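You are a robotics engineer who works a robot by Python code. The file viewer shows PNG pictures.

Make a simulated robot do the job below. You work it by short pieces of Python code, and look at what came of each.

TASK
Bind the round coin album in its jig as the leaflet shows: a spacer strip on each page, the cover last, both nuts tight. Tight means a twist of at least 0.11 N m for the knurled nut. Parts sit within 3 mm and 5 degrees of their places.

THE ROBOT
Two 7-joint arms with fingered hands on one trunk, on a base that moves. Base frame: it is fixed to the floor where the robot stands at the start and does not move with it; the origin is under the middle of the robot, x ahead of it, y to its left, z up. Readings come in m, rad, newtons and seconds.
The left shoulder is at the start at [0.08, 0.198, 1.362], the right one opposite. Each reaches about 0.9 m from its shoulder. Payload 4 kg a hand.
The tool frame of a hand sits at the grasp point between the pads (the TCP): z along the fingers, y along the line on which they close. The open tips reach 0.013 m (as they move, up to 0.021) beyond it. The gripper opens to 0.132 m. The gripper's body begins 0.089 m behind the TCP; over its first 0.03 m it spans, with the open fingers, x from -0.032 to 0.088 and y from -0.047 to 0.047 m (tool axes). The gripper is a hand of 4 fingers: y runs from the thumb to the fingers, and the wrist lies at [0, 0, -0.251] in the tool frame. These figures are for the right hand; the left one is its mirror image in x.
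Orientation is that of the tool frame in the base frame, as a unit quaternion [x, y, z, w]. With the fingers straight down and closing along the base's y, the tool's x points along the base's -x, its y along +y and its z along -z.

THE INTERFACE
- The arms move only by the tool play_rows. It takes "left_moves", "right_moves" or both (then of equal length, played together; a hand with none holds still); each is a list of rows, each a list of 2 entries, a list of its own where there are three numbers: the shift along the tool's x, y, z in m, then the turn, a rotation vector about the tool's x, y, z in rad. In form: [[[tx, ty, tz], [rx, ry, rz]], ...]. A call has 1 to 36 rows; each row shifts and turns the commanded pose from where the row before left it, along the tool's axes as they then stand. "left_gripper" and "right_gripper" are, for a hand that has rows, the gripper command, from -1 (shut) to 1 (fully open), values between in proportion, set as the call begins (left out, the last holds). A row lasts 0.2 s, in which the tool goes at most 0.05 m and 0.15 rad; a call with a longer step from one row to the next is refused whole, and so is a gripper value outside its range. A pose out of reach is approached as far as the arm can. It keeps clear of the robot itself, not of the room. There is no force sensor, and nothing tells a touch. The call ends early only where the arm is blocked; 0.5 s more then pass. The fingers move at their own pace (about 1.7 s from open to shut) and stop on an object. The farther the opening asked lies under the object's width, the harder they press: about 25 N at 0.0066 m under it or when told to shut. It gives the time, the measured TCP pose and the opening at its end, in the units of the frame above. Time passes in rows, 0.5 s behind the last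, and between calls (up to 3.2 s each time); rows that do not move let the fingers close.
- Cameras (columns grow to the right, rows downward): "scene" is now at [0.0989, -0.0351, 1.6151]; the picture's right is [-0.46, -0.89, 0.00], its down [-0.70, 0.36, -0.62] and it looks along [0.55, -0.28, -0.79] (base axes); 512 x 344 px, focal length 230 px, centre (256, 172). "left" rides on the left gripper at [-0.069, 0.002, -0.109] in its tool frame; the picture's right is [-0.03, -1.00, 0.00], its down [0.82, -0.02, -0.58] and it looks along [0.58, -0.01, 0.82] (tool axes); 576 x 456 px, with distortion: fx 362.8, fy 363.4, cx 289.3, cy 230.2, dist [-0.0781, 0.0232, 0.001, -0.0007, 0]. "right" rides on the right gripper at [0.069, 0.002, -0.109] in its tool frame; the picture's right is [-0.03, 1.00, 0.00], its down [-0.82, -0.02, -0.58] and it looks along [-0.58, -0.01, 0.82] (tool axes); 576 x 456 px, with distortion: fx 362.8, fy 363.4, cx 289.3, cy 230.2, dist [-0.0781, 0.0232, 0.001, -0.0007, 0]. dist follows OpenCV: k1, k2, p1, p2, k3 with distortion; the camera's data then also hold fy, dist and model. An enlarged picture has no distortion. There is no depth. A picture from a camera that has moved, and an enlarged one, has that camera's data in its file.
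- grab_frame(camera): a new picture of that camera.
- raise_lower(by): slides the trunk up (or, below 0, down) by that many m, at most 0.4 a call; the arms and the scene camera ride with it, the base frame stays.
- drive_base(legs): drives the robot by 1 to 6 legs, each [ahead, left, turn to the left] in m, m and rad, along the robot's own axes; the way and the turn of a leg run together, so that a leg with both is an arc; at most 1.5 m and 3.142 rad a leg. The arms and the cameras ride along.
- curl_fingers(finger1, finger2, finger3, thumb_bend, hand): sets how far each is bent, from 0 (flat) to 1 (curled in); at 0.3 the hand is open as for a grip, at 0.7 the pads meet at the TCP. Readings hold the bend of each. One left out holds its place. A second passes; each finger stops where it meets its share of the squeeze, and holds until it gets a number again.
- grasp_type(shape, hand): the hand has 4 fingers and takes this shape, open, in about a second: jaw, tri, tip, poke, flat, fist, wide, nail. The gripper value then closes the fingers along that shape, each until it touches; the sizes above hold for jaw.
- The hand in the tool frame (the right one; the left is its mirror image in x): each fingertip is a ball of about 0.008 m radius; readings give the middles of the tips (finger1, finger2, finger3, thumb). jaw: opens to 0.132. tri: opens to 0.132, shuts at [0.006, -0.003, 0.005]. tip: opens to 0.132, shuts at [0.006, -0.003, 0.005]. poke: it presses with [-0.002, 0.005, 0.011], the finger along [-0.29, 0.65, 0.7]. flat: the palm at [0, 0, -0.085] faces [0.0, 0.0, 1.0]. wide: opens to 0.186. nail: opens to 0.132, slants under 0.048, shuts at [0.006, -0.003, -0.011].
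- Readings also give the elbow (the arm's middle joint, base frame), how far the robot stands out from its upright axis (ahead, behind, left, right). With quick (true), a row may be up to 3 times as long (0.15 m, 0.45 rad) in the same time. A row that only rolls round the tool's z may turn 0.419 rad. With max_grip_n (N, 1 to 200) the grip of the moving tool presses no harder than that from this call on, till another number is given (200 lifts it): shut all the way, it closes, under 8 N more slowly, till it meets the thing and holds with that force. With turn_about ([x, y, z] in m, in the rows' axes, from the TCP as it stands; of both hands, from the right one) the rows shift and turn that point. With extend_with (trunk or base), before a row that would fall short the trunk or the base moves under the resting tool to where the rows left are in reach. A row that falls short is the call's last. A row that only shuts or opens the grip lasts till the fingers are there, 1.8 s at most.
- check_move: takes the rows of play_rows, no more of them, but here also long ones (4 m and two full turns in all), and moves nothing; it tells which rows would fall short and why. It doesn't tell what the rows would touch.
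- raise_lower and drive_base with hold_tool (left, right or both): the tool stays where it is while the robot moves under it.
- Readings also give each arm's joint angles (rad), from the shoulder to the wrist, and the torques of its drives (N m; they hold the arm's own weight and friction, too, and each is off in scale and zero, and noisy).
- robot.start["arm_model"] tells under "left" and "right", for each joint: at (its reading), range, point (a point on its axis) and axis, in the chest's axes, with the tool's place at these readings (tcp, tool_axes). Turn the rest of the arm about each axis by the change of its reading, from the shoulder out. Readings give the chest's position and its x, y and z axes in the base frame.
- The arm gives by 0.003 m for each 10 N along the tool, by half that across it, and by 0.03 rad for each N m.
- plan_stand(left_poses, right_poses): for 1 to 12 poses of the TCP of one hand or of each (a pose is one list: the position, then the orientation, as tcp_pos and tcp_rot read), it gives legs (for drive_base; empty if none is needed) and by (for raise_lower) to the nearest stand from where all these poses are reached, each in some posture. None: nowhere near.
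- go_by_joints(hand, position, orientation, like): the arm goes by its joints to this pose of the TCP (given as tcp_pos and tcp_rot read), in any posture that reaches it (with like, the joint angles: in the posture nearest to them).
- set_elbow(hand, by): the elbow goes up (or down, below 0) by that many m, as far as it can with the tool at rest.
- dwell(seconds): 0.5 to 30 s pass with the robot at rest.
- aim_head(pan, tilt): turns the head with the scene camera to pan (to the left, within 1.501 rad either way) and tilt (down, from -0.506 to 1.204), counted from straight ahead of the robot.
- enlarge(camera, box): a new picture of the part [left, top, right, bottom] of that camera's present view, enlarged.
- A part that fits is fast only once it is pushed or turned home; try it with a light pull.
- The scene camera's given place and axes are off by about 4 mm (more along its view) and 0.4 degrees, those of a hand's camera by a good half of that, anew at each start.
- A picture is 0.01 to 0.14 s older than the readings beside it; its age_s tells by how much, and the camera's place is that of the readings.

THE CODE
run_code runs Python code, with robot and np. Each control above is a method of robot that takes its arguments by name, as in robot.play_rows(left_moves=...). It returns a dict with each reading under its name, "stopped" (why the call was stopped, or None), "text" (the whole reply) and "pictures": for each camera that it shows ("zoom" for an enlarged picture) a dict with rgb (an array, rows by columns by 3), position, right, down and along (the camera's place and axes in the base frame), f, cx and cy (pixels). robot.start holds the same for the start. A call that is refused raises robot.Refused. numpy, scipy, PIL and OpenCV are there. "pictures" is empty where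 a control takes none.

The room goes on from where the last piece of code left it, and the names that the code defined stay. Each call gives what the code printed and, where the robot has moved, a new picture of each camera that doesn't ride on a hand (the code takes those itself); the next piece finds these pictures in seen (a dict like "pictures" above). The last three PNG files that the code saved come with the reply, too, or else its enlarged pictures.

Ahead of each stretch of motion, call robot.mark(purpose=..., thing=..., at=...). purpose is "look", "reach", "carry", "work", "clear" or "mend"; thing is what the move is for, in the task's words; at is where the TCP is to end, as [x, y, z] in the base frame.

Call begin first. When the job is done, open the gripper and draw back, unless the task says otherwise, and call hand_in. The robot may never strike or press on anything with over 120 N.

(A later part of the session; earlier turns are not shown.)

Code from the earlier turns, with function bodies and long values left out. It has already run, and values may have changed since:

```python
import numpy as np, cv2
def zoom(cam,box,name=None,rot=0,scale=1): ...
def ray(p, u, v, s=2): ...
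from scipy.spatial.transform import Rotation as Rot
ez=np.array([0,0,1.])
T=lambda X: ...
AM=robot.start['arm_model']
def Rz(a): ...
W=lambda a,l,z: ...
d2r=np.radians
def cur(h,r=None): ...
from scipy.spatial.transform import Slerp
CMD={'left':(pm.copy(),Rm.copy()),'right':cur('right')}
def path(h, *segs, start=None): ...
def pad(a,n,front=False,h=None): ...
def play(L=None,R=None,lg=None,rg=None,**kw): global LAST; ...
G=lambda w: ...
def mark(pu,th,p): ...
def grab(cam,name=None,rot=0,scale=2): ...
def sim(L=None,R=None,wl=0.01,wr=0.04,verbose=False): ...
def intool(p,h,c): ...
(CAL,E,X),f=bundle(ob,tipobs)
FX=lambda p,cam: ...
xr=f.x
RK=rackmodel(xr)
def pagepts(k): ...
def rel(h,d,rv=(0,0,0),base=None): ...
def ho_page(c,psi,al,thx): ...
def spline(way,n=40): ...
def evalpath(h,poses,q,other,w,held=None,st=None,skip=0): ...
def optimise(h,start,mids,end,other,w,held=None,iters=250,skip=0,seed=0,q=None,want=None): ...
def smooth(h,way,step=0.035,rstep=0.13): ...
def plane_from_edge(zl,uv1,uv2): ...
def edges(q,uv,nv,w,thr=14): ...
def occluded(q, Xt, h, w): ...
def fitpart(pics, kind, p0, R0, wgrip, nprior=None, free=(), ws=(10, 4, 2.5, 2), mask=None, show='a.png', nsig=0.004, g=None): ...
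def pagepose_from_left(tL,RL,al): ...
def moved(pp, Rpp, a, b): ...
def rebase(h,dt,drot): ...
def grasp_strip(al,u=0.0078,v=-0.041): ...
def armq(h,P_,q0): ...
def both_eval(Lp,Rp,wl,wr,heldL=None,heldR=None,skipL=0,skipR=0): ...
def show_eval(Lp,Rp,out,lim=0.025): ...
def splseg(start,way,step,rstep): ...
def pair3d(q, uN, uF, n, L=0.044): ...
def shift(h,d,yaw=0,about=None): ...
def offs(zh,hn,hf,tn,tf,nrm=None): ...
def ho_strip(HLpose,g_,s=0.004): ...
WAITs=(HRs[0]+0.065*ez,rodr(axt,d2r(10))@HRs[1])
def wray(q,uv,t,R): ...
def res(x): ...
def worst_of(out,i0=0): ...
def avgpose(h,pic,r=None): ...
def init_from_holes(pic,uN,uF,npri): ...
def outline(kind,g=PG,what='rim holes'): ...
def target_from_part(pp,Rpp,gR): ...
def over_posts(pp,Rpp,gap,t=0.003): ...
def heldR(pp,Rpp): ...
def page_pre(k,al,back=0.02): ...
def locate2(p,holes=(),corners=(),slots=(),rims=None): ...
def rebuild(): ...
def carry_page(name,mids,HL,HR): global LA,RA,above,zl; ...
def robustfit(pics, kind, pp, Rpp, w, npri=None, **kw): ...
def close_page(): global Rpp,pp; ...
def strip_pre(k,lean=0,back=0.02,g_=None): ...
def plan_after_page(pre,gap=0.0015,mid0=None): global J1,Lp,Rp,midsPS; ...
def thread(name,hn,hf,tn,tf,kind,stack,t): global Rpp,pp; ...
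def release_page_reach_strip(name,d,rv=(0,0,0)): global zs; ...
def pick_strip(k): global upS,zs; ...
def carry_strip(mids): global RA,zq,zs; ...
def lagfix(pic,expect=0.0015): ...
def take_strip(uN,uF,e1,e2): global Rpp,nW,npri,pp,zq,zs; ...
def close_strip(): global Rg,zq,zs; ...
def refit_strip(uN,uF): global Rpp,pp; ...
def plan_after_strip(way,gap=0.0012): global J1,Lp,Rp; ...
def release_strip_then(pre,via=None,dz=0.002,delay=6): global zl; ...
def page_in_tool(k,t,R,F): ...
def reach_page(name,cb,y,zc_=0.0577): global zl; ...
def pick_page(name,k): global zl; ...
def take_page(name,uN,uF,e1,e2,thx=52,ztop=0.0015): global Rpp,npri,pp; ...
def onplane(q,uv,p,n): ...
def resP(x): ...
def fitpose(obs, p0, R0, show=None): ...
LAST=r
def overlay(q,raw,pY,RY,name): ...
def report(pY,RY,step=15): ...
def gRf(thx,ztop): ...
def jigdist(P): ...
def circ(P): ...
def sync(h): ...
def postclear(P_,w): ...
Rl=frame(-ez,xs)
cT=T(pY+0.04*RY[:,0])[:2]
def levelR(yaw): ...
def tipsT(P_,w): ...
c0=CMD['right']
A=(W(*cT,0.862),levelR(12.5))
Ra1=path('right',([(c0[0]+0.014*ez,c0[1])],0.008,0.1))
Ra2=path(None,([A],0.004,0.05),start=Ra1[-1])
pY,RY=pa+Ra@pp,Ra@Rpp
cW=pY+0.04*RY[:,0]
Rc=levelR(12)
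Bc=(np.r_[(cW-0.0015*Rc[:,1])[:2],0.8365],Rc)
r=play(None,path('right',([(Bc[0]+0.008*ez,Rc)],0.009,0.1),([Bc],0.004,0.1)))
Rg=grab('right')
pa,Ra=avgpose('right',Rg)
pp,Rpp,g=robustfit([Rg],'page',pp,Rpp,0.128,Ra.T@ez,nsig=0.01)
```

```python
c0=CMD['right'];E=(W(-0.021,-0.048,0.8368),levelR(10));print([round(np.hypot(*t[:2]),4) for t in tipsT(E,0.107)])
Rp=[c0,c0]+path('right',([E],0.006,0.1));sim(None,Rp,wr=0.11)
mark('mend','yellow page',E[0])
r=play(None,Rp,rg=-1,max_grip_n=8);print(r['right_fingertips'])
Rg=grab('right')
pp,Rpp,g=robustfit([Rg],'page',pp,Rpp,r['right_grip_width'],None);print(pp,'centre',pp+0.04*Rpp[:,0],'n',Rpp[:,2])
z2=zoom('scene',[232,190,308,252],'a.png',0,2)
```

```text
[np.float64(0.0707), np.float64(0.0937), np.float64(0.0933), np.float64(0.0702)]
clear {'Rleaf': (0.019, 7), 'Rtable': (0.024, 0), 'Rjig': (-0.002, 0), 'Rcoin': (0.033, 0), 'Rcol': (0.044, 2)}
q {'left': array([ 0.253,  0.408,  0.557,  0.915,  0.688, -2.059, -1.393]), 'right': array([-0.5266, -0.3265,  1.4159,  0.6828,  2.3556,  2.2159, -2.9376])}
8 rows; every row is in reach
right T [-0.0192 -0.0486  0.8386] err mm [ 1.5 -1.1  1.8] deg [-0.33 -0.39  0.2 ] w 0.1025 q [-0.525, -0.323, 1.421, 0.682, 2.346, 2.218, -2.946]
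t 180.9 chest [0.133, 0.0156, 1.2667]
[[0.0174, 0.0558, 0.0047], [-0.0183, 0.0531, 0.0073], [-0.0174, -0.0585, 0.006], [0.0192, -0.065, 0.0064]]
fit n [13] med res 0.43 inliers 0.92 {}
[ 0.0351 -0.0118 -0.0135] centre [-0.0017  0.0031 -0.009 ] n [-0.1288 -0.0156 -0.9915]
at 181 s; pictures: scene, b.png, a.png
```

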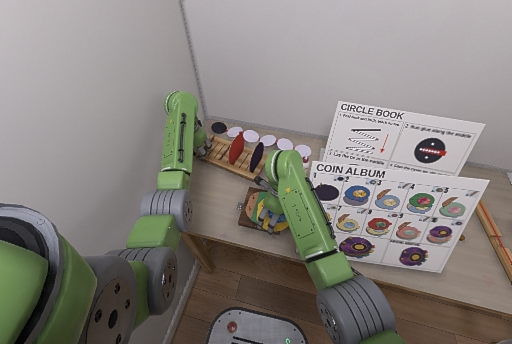

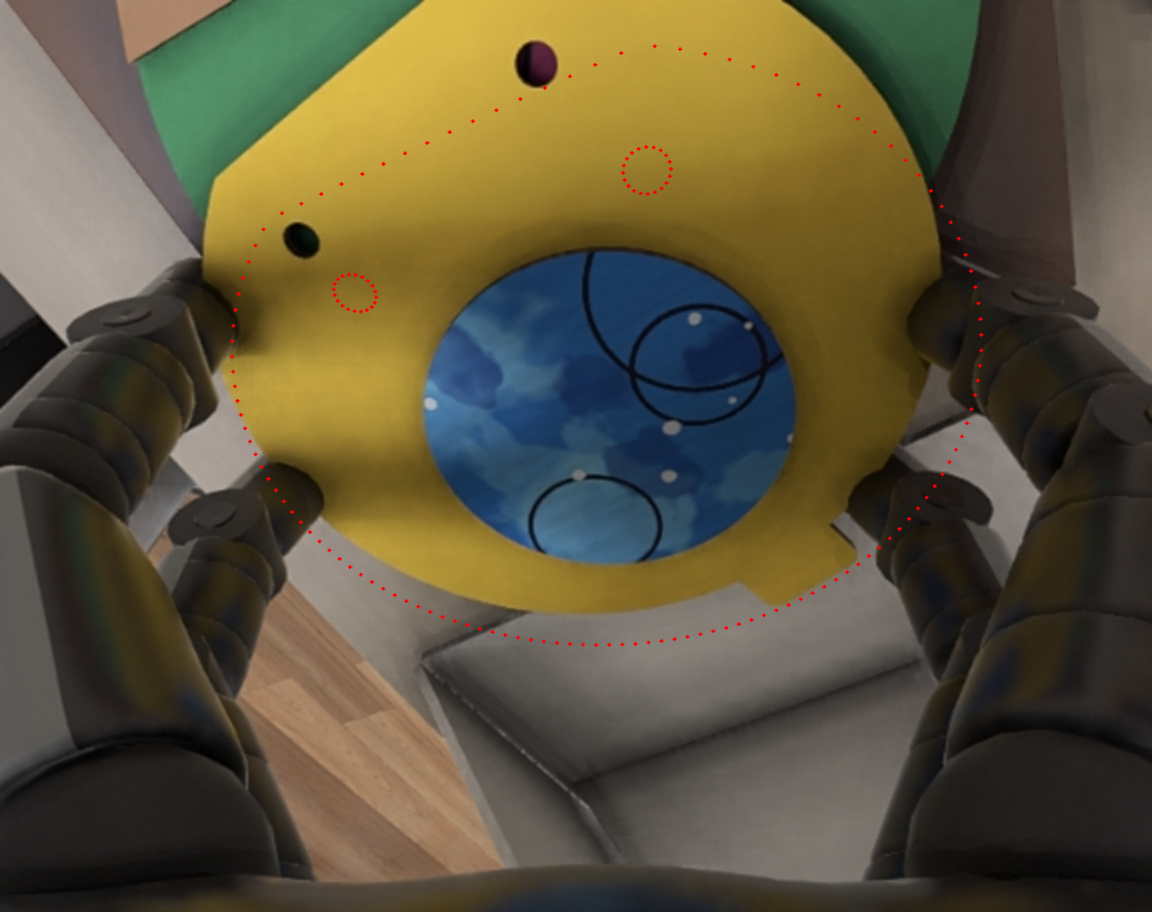

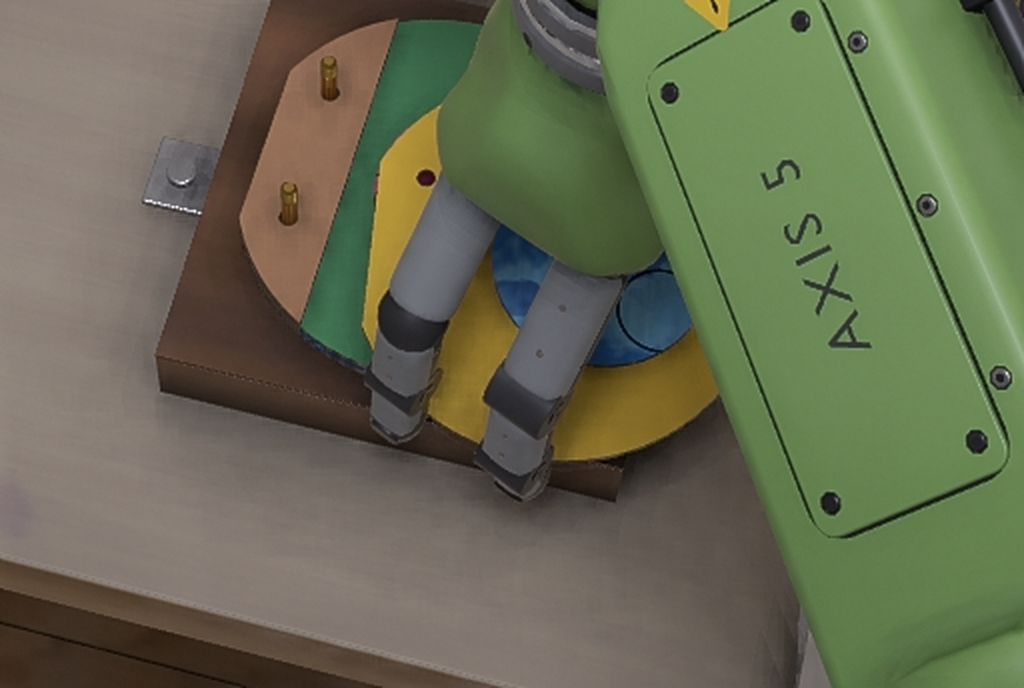

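```python
qT=intool(Rg,'right',CAL['right'])
obs=[(qT,'hN',(301,240)),(qT,'hF',(536,63))]+[(qT,'rim',u) for u in[(790,5),(860,70),(912,150),(938,240),(930,375),(895,450),(735,583),(660,606),(580,613),(480,602),(390,568),(325,520),(262,455),(225,375),(203,250),(208,205)]]+[(qT,'flat',u) for u in[(230,165),(410,8)]]
a,b=fitpose(obs,np.array([0.037,-0.025,0.0]),Ra.T@RY)
pp,Rpp,g=fitpart([Rg],'page',a,b,r['right_grip_width'],None,ws=(3,2),show='b.png');print(a+0.04*b[:,0],pp,'centre',pp+0.04*Rpp[:,0],'n',Rpp[:,2])
def gripstate(r):
    for f in r['right_fingertips']:
        u=Rpp.T@(np.array(f)-pp);print('  polar',round(np.degrees(np.arctan2(u[1],0.04-u[0]))%360),'r',round(np.hypot(u[1],0.04-u[0]),4),'ball below mid-plane mm',round(-(u[2]+0.00125)*1e3,1))
gripstate(r)
Rg=grab('right');a,b,g=fitpart([Rg],'page',pp,Rpp,r['right_grip_width'],None,ws=(5,3,2),show='a.png');print('now centre',a+0.04*b[:,0],'n',b[:,2])
```

```text
res [ 0.  -0.  -0.1  0.   0.   0.2  0.1  0.1 -0.3 -0.2  0.2  0.2  0.3 -0.2 -0.5  0.2 -0.4  0.5  0.  -0.   0.  -0.3]
fit n [111] med res 0.48 inliers 0.79 {}
[ 0.009  -0.0029 -0.0023] [ 0.043  -0.0238 -0.0018] centre [ 0.009  -0.0028 -0.0022] n [-0.0157 -0.0446 -0.9989]
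  polar 114 r 0.0589 ball below mid-plane mm 8.4
  polar 148 r 0.0619 ball below mid-plane mm 10.3
  polar 276 r 0.0619 ball below mid-plane mm 4.0
  polar 311 r 0.0633 ball below mid-plane mm 4.7
fit n [111] med res 0.45 inliers 0.79 {}
now centre [ 0.009  -0.0028 -0.0022] n [-0.0159 -0.0449 -0.9989]
at 181 s; pictures: b.png, a.png
```

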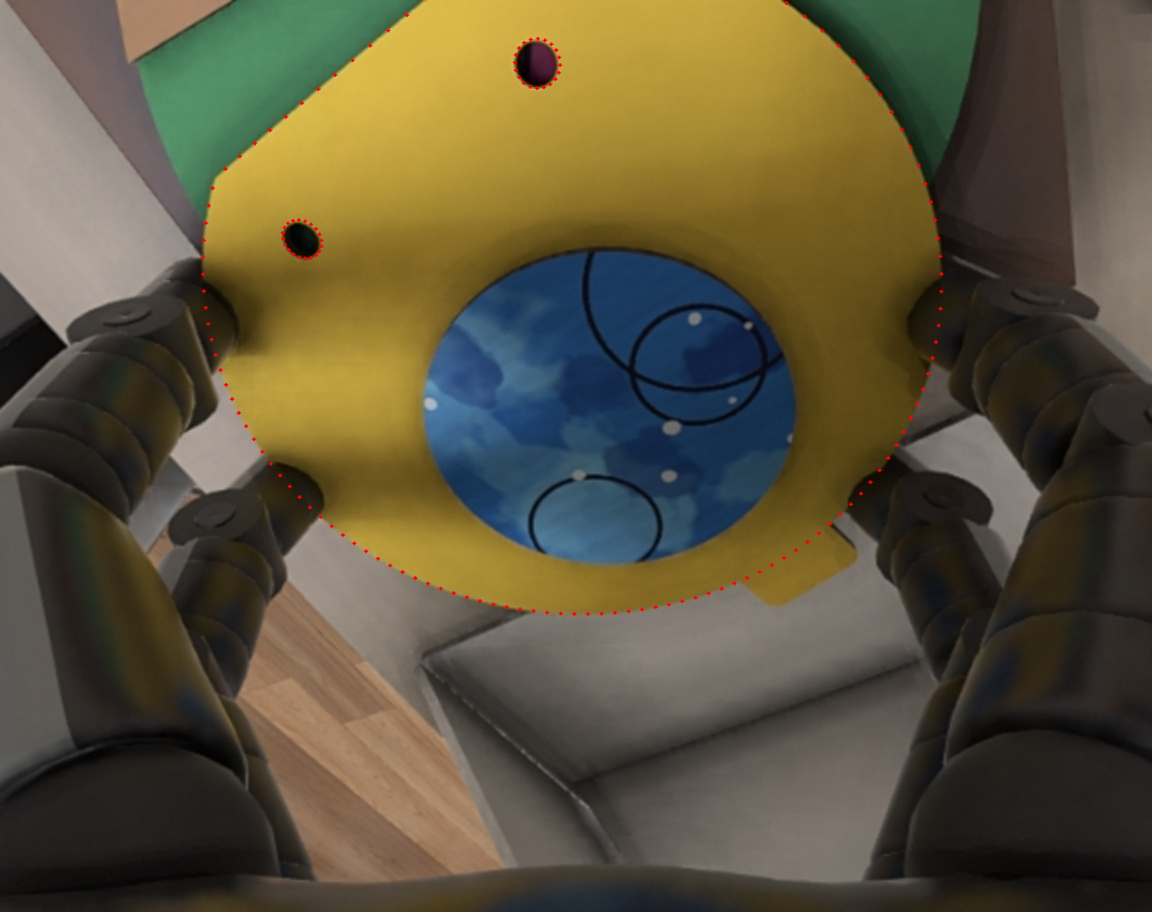

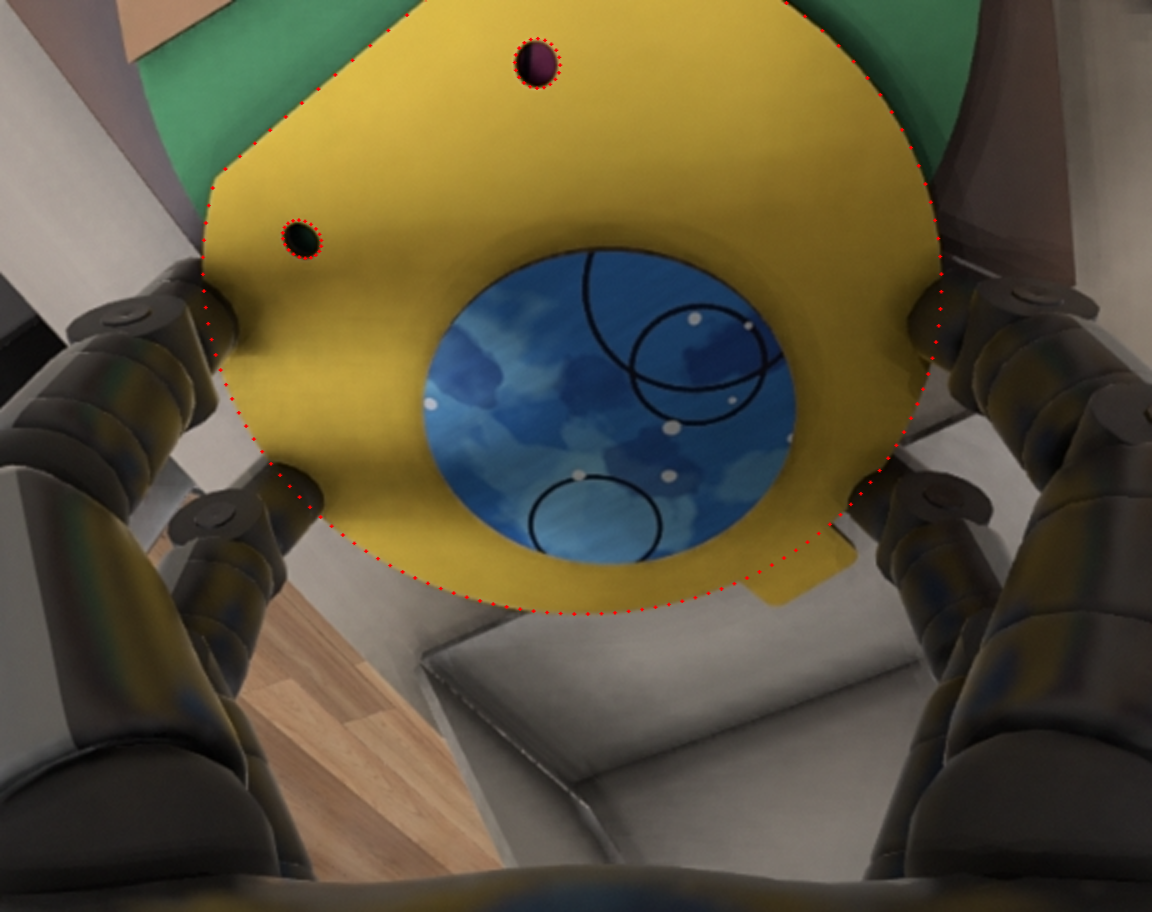

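```python
r=play(None,[CMD['right']],rg=G(0.108));print(r['right_fingertips'])
Rg=grab('right','a.png')
a,b,g=robustfit([Rg],'page',pp+[-0.002,0.003,0.001],Rpp,r['right_grip_width'],None);print(a,'centre',a+0.04*b[:,0],'n',b[:,2])
```

```text
right T [-0.0203 -0.0479  0.8381] err mm [ 0.7 -0.1  1.3] deg [-0.37 -0.29  0.2 ] w 0.1063 q [-0.527, -0.323, 1.421, 0.681, 2.346, 2.218, -2.946]
t 181.9 chest [0.1326, 0.0158, 1.2667]
[[0.0182, 0.0572, 0.0038], [-0.0173, 0.0568, 0.007], [-0.0187, -0.0603, 0.0054], [0.0189, -0.0681, 0.0051]]
fit n [8] med res 0.08 inliers 1.0 {}
[ 0.0343 -0.0396 -0.0353] centre [ 0.0219 -0.0016 -0.0338] n [-0.0995  0.0064 -0.995 ]
at 182 s; pictures: scene, a.png, b.png
```

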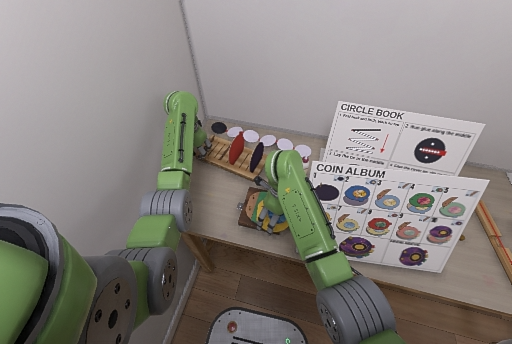

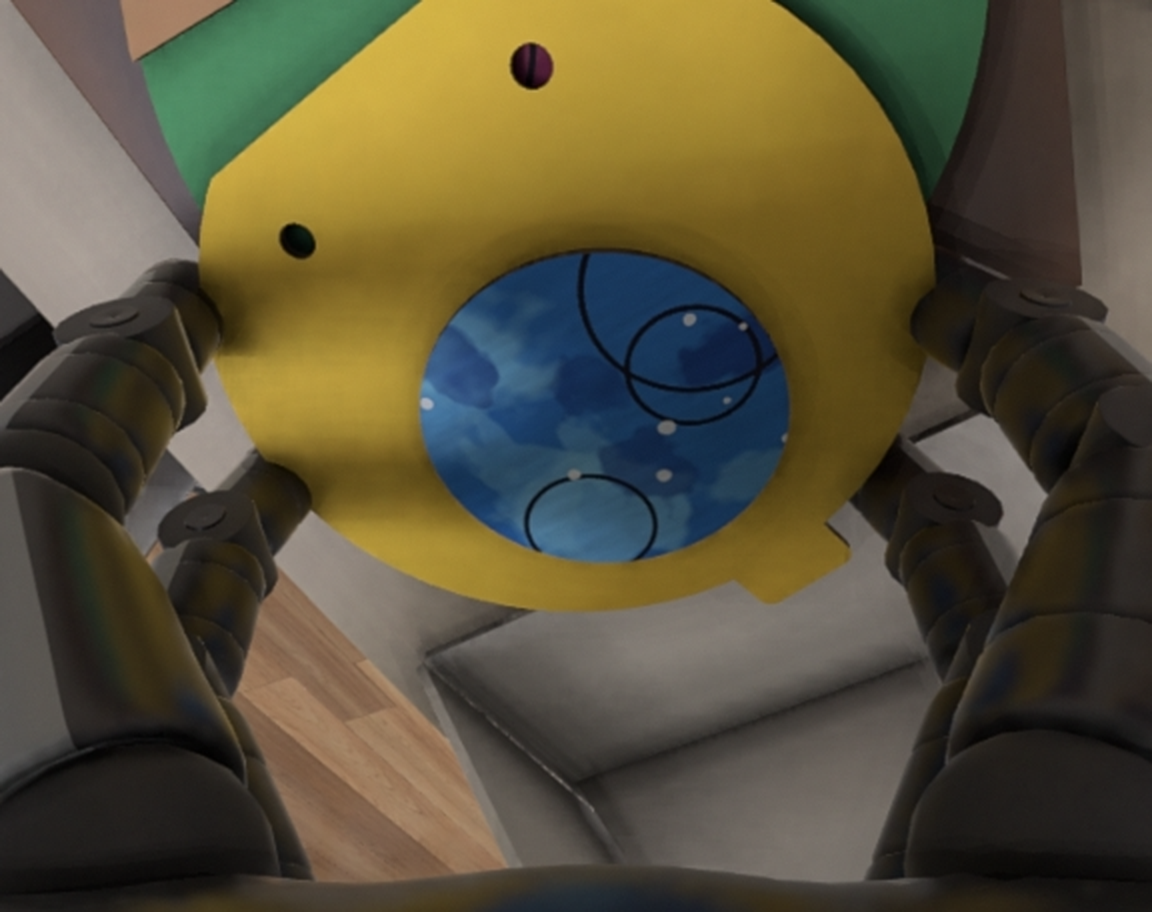

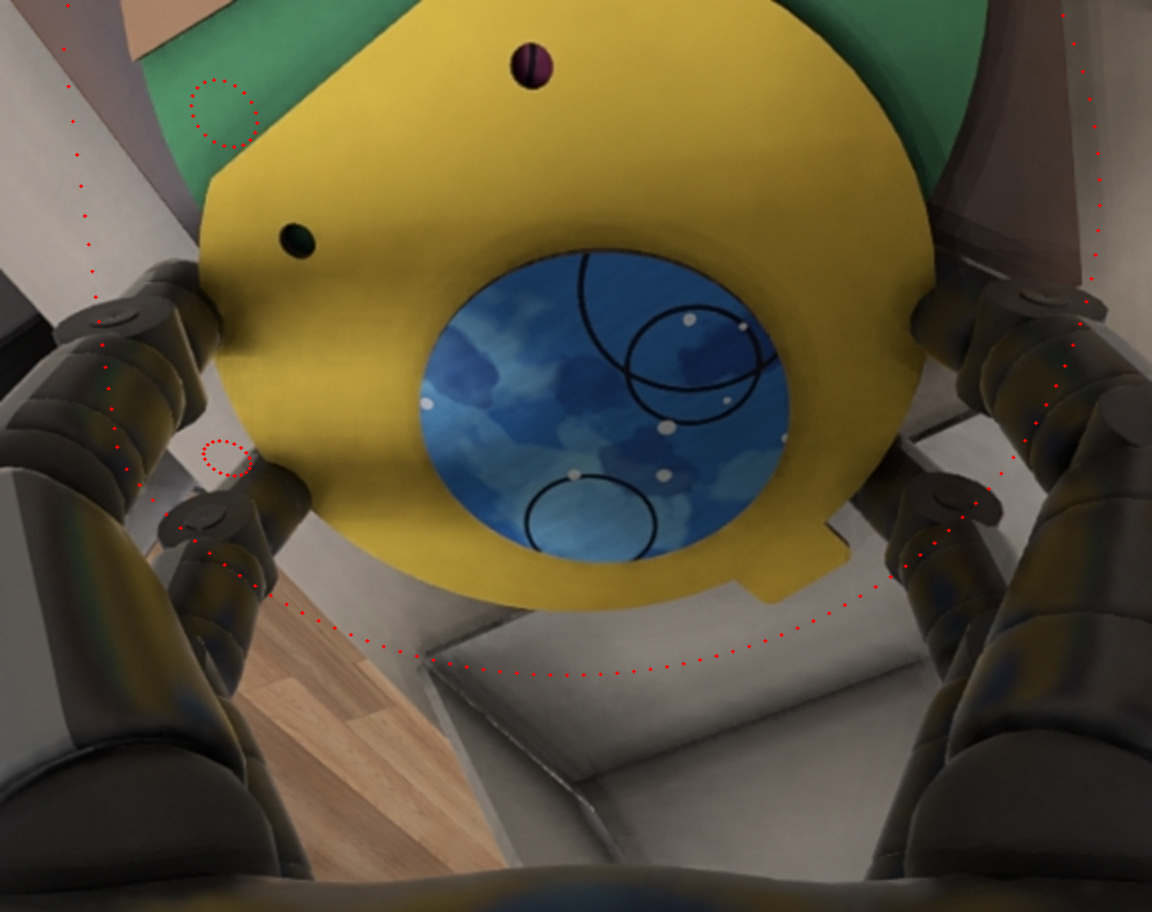

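```python
pp,Rpp,g=fitpart([Rg],'page',pp+[0,-0.0007,0],Rpp,r['right_grip_width'],None,ws=(4,3,2),show='b.png');print(pp,'centre',pp+0.04*Rpp[:,0],'n',Rpp[:,2]);gripstate(r)
pt,Rt=cur('right');qR=FX(Rg,'right')
gc=circ([T(onplane(qR,uv,0.832*ez,ez))[:2] for uv in[(142,62),(160,135),(195,205),(987,10),(975,90),(940,180)]]);print('green rim',gc)
for f in r['right_fingertips']:t=T(pt+Rt@np.array(f));print(np.round(t,4),round(np.hypot(*(t[:2]-gc[0])),4))
print(r['right_bend'])
```

```text
fit n [114] med res 0.45 inliers 0.78 {}
[ 0.0428 -0.0245 -0.0017] centre [ 0.0087 -0.0036 -0.0017] n [-0.024  -0.0425 -0.9988]
  polar 113 r 0.0612 ball below mid-plane mm 7.1
  polar 145 r 0.0655 ball below mid-plane mm 9.4
  polar 276 r 0.0632 ball below mid-plane mm 2.8
  polar 310 r 0.0655 ball below mid-plane mm 3.1
green rim (array([-0.0027, -0.0002]), np.float64(0.060551418384174015))
[ 0.0394 -0.0542  0.8347] 0.0685
[ 0.0248 -0.0866  0.8316] 0.0906
[-0.083  -0.0408  0.8322] 0.09
[-0.075  -0.0032  0.8324] 0.0724
[0.4, 0.4, 0.38, 0.36]
at 182 s; pictures: b.png
```

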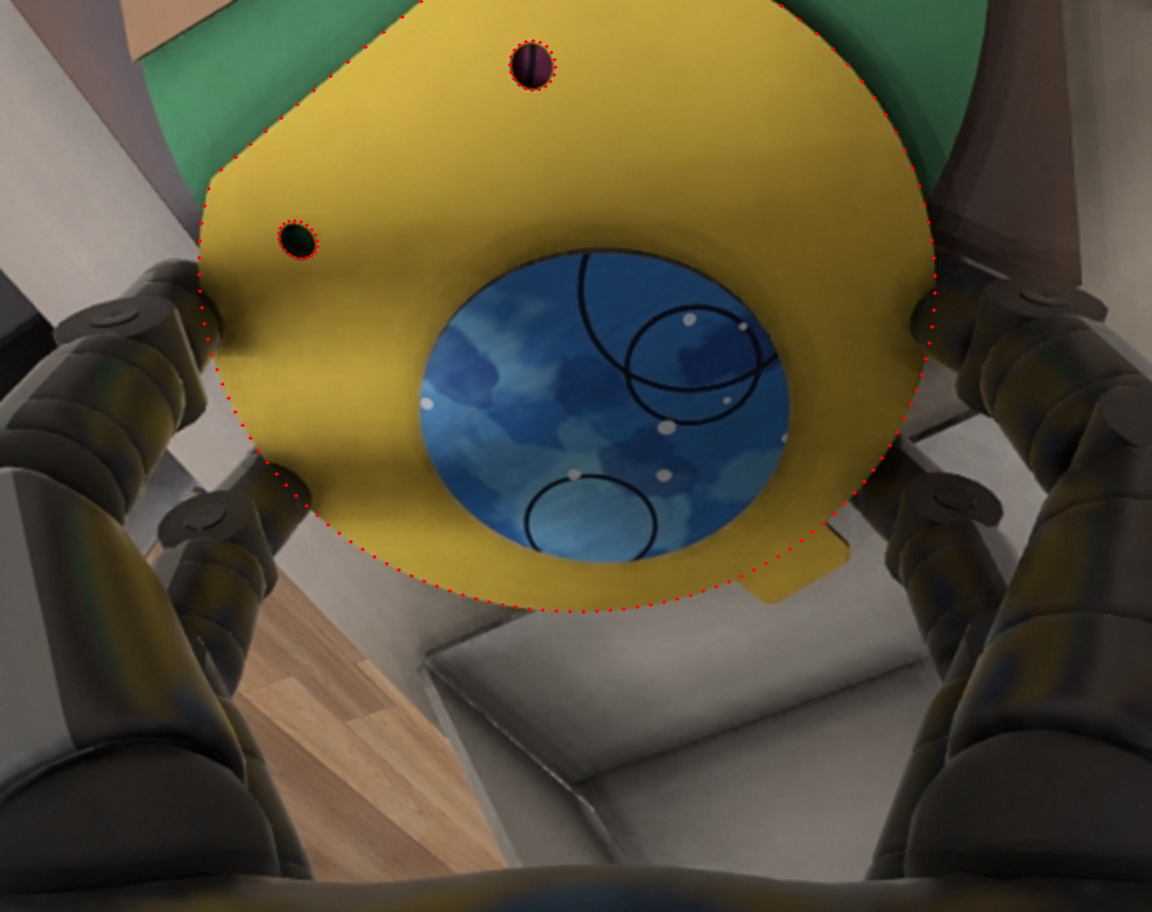

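```python
c0=CMD['right'];J1=over_posts(pp,Rpp,0.002);S_=Slerp([0,1],Rot.from_matrix([c0[1],J1[1]]))
U1=(c0[0]+0.016*ez,c0[1]);mid=(c0[0]*0.65+J1[0]*0.35+[0,0,0.022],S_(0.4).as_matrix());Jup=(J1[0]+0.009*ez,J1[1])
Rp=path('right',([U1],0.007,0.1))+splseg(U1,[mid,Jup],0.011,0.08)+path(None,([J1],0.005,0.1),start=Jup)
sim(None,Rp,wr=0.108);pc=[round(postclear(P_,0.108)*1e3) for P_ in Rp];print(pc)
gp=[]
for P_ in Rp:
    o=P_[0]+P_[1]@pp;Rw=P_[1]@Rpp;row=[]
    for k in('tN','tF'):
        u=Rw.T@(np.r_[X[k][:2],0.853]-o);inside=np.hypot(u[0]-0.04,u[1])<0.066 and u[0]>-0.02;row.append(round((-u[2]-0.0025)*1e3,1) if inside else 99)
    gp.append(min(row))
print(gp)
assert min(pc)>5 and min(gp)>2
mark('mend','yellow page',J1[0])
r=play(None,Rp)
Rg=grab('right');pp,Rpp,g=fitpart([Rg],'page',pp,Rpp,r['right_grip_width'],None,ws=(4,3,2),show='b.png');print(pp,'centre',pp+0.04*Rpp[:,0],'n',Rpp[:,2]);gripstate(r)
zh=zoom('right',[135,15,285,140],'c.png',0,2)
```

```text
clear {'Rleaf': (0.019, 0), 'Rtable': (0.029, 0), 'Rjig': (0.004, 0), 'Rcoin': (0.032, 7), 'Rcol': (0.044, 0)}
q {'left': array([ 0.251,  0.41 ,  0.555,  0.913,  0.688, -2.058, -1.393]), 'right': array([-0.5594, -0.0645,  1.3028,  0.5428,  2.3339,  2.2962, -2.8175])}
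10 rows; every row is in reach
[57, 57, 57, 49, 41, 32, 23, 15, 14, 13]
[99, 99, 99, 99, 99, np.float64(13.6), np.float64(13.0), np.float64(11.5), np.float64(7.0), np.float64(2.5)]
right T [-0.0027 -0.01    0.8567] err mm [-1.3 -0.8  0.4] deg [ 0.02 -0.05 -0.11] w 0.1074 q [-0.559, -0.066, 1.306, 0.548, 2.33, 2.299, -2.819]
t 184.3 chest [0.1335, 0.0167, 1.2664]
fit n [114] med res 0.36 inliers 0.81 {}
[ 0.0432 -0.0243  0.0025] centre [ 0.0092 -0.0035 -0.0002] n [ 0.0455 -0.0521 -0.9976]
  polar 113 r 0.062 ball below mid-plane mm 6.9
  polar 145 r 0.0652 ball below mid-plane mm 10.2
  polar 276 r 0.0634 ball below mid-plane mm 2.6
  polar 310 r 0.0655 ball below mid-plane mm 0.2
at 184 s; pictures: scene, b.png, c.png
```

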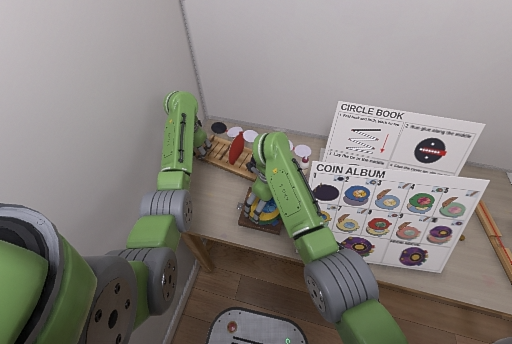

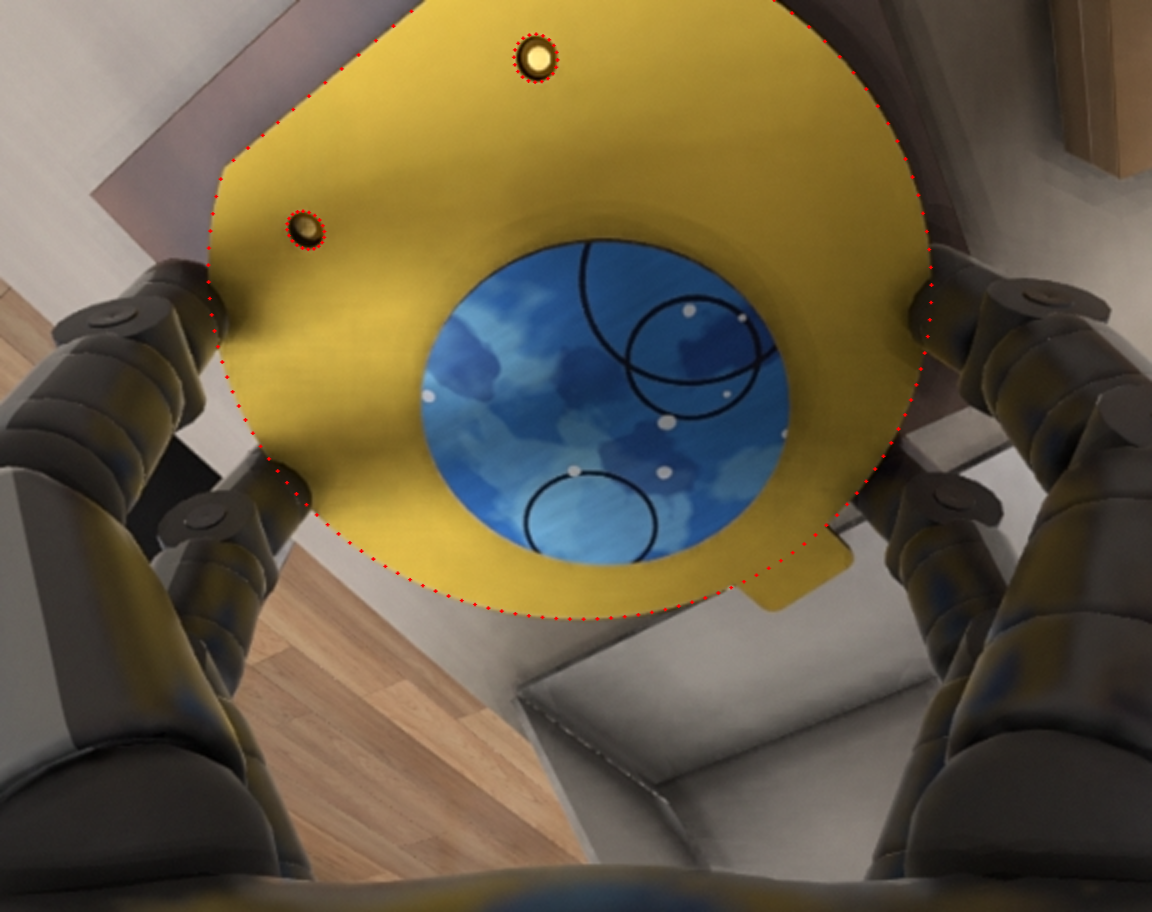

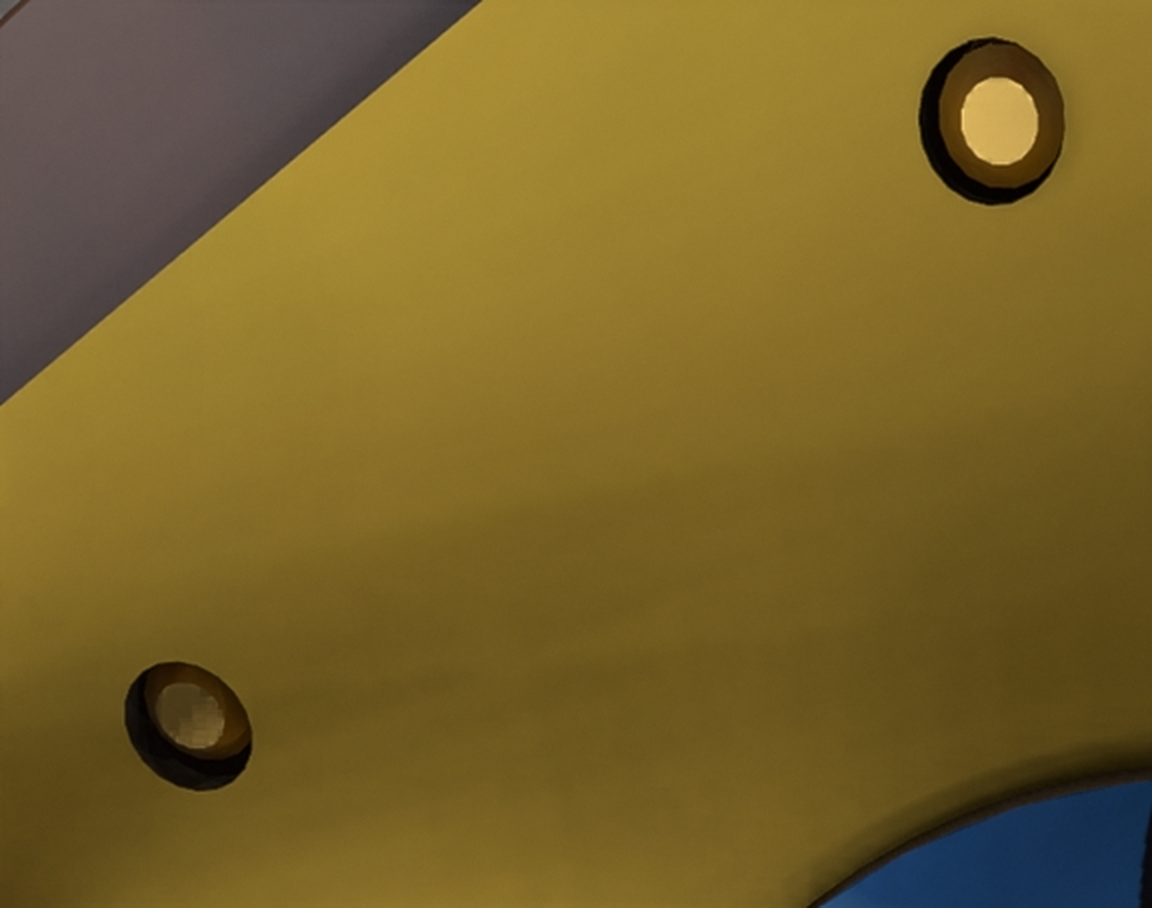

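```python
d,yaw,hc=offs(zh,(188,726),(992,121),(190,716),(1000,121),nrm=Rpp[:,2])
print(d,np.degrees(yaw),'page tilt',np.degrees(np.arccos(-1*(cur('right')[1]@Rpp[:,2])@-ez)),cur('right')[1]@Rpp[:,2])
```

```text
holes [ 0.0317 -0.0429  0.0027] [ 0.0547 -0.0053  0.0017] 
offset mm [0.4898 0.1213 0.023 ] [ 0.3812 -0.2357  1.2239] yaw deg -0.49
[ 0.0004 -0.0001  0.0006] -0.48557753969864287 page tilt 3.9703476964021807 [0.0467 0.0512 0.9976]
at 184 s; pictures: none, as the robot has not moved
```

```python
c0=CMD['right'];pt,Rt=cur('right');print([round((pt+Rt@np.array(f))[2],4) for f in LAST['right_fingertips']])
J2=shift('right',[0.0003,0,-0.003]);J3=(J2[0]-0.003*ez,J2[1]);J4=(J2[0]-0.0075*ez,J2[1])
mark('carry','yellow page',J4[0])
r=play(None,[J2,J3,J4])
Rg=grab('right');a,b,g=fitpart([Rg],'page',pp,Rpp,r['right_grip_width'],None,ws=(4,3,2),show='b.png');print(a,'centre',a+0.04*b[:,0],'n',b[:,2])
zoom('scene',[232,190,292,235],'c.png',0,2);
```

```text
[np.float64(0.8486), np.float64(0.8477), np.float64(0.8543), np.float64(0.854)]
right T [-0.0014 -0.0092  0.8454] err mm [-0.2 -0.5 -0.4] deg [-0.08 -0.09  0.  ] w 0.108 q [-0.559, -0.063, 1.274, 0.557, 2.349, 2.269, -2.8]
t 185.4 chest [0.1337, 0.0167, 1.2664]
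fit n [108] med res 0.47 inliers 0.92 {}
[ 0.0427 -0.0244  0.0008] centre [ 0.0086 -0.0035 -0.0001] n [ 0.0062 -0.0342 -0.9994]
at 185 s; pictures: scene, b.png, c.png
```

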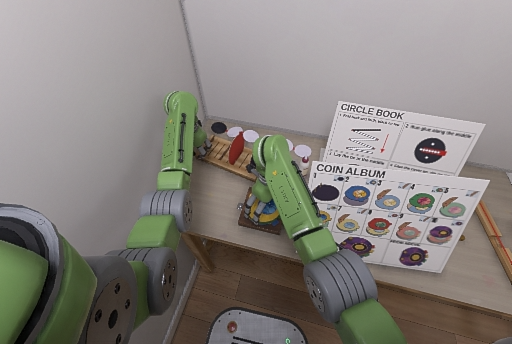

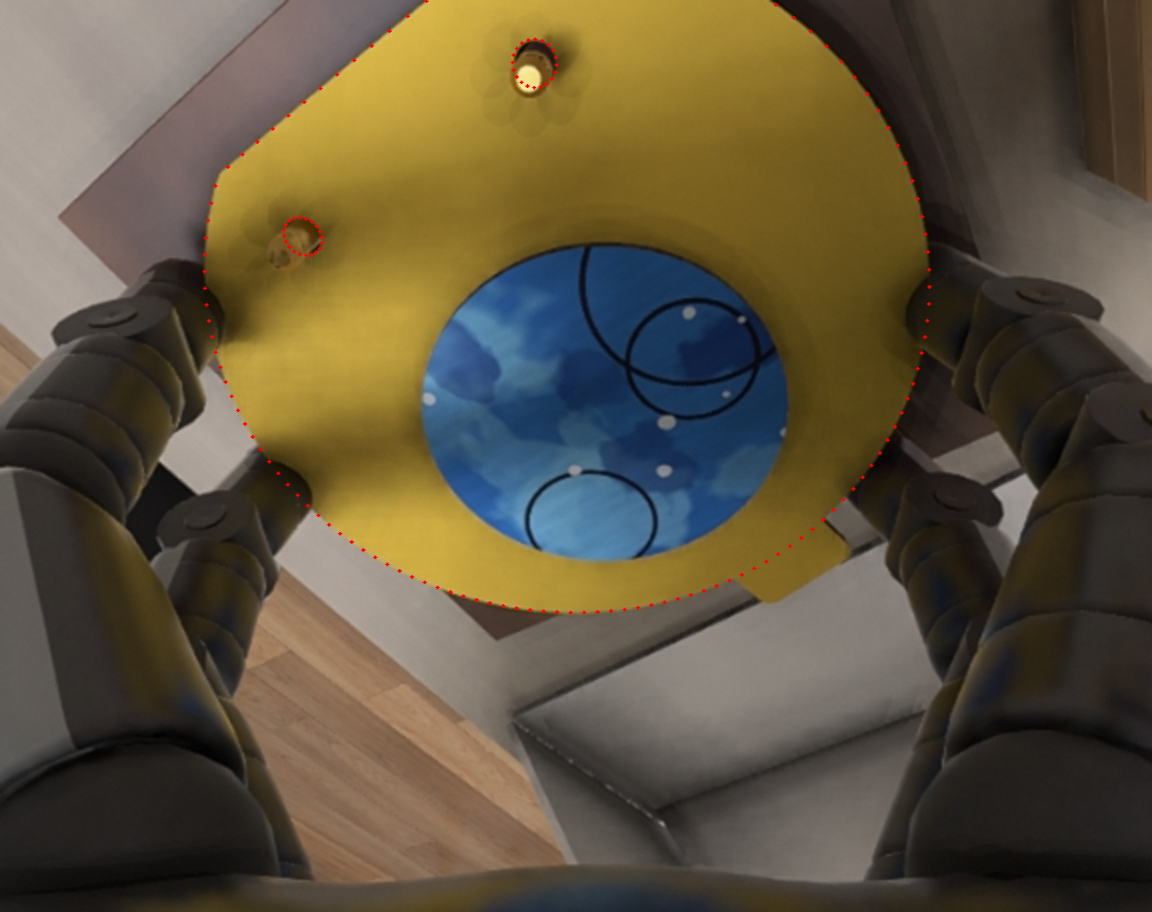

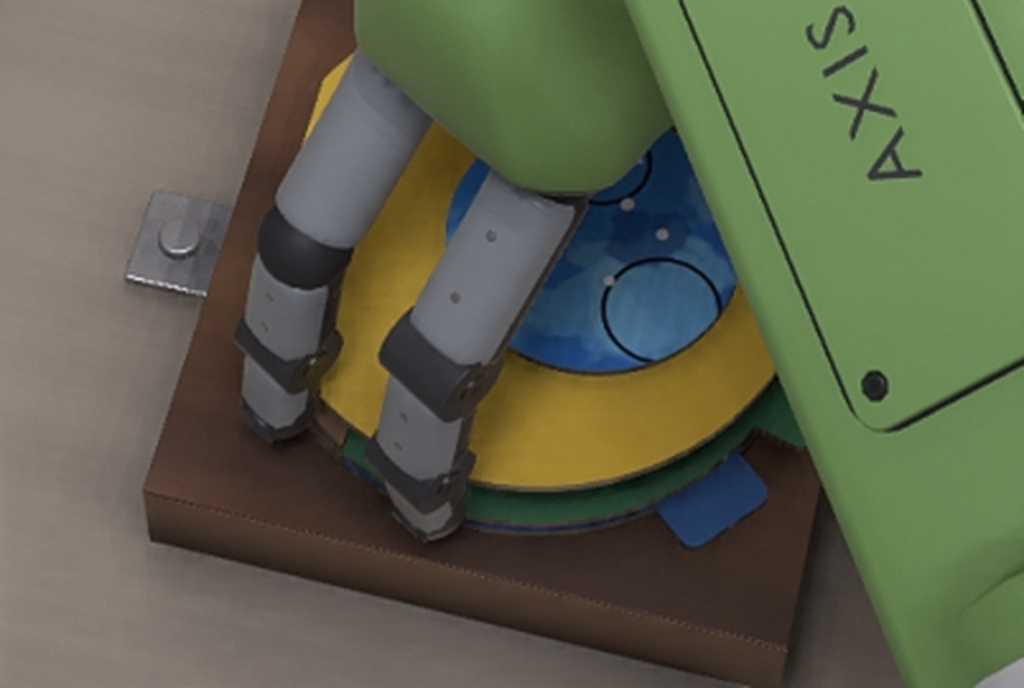

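```python
zs=zoom('left',[185,125,405,350],'a.png',0,2)
print(CMD['left'],cur('left'))
```

```text
(array([0.8411, 0.1687, 0.8568]), array([[ 0.836 , -0.5101,  0.2021],
       [-0.5208, -0.8537, -0.0003],
       [ 0.1727, -0.105 , -0.9794]])) (array([0.8419, 0.1669, 0.8574]), array([[ 0.8361, -0.5099,  0.2022],
       [-0.5205, -0.8539, -0.001 ],
       [ 0.1732, -0.1044, -0.9793]]))
at 185 s; pictures: a.png
```

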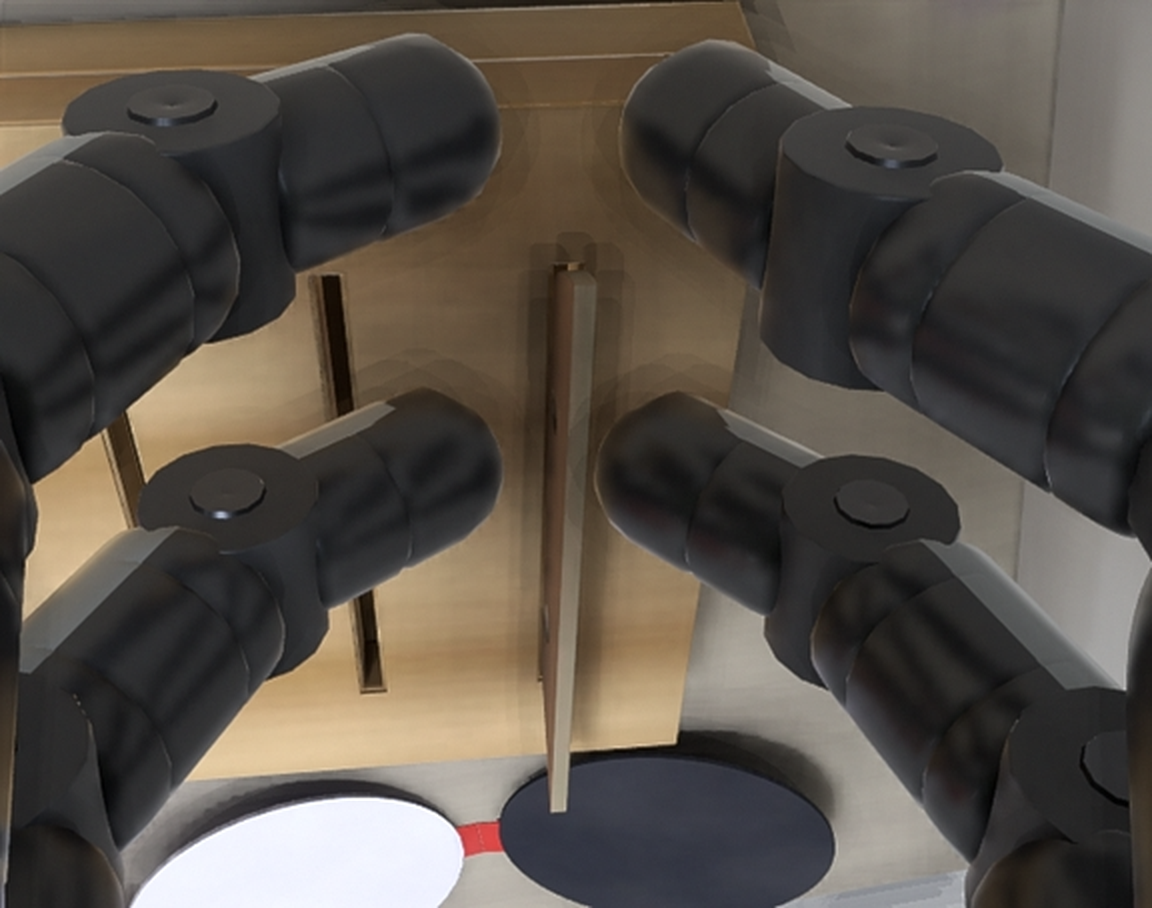

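```python
t,R,F=locate2(zs,corners=[(8,-1,(583,281)),(8,1,(558,811))],slots=[(8,-1,(568,263)),(7,-1,(329,274)),(7,1,(373,691))])
pin=R.T@(RK[8][0]+RK[8][1]@[0.0078,-0.041,0]-t);print('pin',pin)
qL=intool(zs,'left',CAL['left'])
for s_,uv in((-1,(583,281)),(1,(558,811))):
    cm=R.T@(RK[8][0]+RK[8][1]@[xr[8],s_*xr[9],0]-t);o,d_=ray(qL,*uv);print(s_,cm,o+d_*(cm[2]-o[2])/d_[2])
print(R.T@RK[8][1]);print(LAST['left_fingertips'],WAITs)
```

```text
corr [ 0.6 -0.6  1.2  0.   0.2 -0.1] lean change {} rms 0.45
pin [ 0.0149 -0.003   0.0264]
-1 [ 0.0042 -0.0034  0.0195] [ 0.0042 -0.003   0.0195]
1 [ 0.1081 -0.0034  0.0377] [ 0.1083 -0.0034  0.0377]
[[ 0.1725  0.9849 -0.0149]
 [-0.0865  0.     -0.9963]
 [-0.9812  0.1731  0.0852]]
[[-0.0186, 0.0137, 0.005], [0.0184, 0.0132, 0.0048], [0.0178, -0.0122, 0.0047], [-0.0184, -0.013, 0.0051]] (array([ 0.6164, -0.0174,  0.995 ]), array([[ 0.1937, -0.9679,  0.1598],
       [-0.9804, -0.185 ,  0.0678],
       [-0.0361, -0.1699, -0.9848]]))
at 185 s; pictures: none, as the robot has not moved
```

```python
def release_page_reach_strip(name,d,rv=(0,0,0),w=0.132):
    global zs
    K0=CMD['right'];K1=(K0[0]+0.04*ez,K0[1])
    Rp=[K0,K0,K0]+path(None,([K1],0.02,0.1),start=K0)+splseg(K1,[(W(0.0,0.02,0.945),Slerp([0,1],Rot.from_matrix([K1[1],WAITs[1]]))(0.3).as_matrix()),WAITs],0.035,0.145)
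    A1=rel('left',[d[0],d[1],0.006],rv);A2=rel('left',[0,0,d[2]-0.006],base=A1)
    Lp=pad(path('left',([A1],0.006,0.1),([A2],0.004,0.1)),len(Rp),True,'left')
    out=both_eval(Lp,Rp,0.0065,w);worst_of(out,5)
    mark('clear',name,WAITs[0]);r=play(Lp,Rp,lg=G(0.0065),rg=G(w))
    zs=zoom('left',[185,125,405,350],'a.png',0,2);grab('right','b.png');zoom('scene',[232,190,292,235],'c.png',0,2)
release_page_reach_strip('yellow page',[pin[0]-0.019,-0.0026,pin[2]-0.005])
```

```text
{'Lwall': 0.013, 'Ltable': 0.019, 'Lrack': 0.001, 'Rcoin': 0.028, 'Rq6': 0.004}
left T [0.1599 0.2979 0.8355] err mm [ 0.3 -1.2  0. ] deg [0.1  0.07 0.03] w 0.0074 q [0.262, 0.424, 0.489, 0.918, 0.651, -1.986, -1.442]
right T [0.0078 0.0451 0.9938] err mm [ 1.1 -0.3 -1.2] deg [-0.14 -0.12 -0.19] w 0.1318 q [-0.651, 0.047, 1.314, 0.81, 2.039, 2.648, -0.925]
t 190.3 chest [0.1333, 0.0171, 1.2688]
at 190 s; pictures: scene, a.png, b.png, c.png
```

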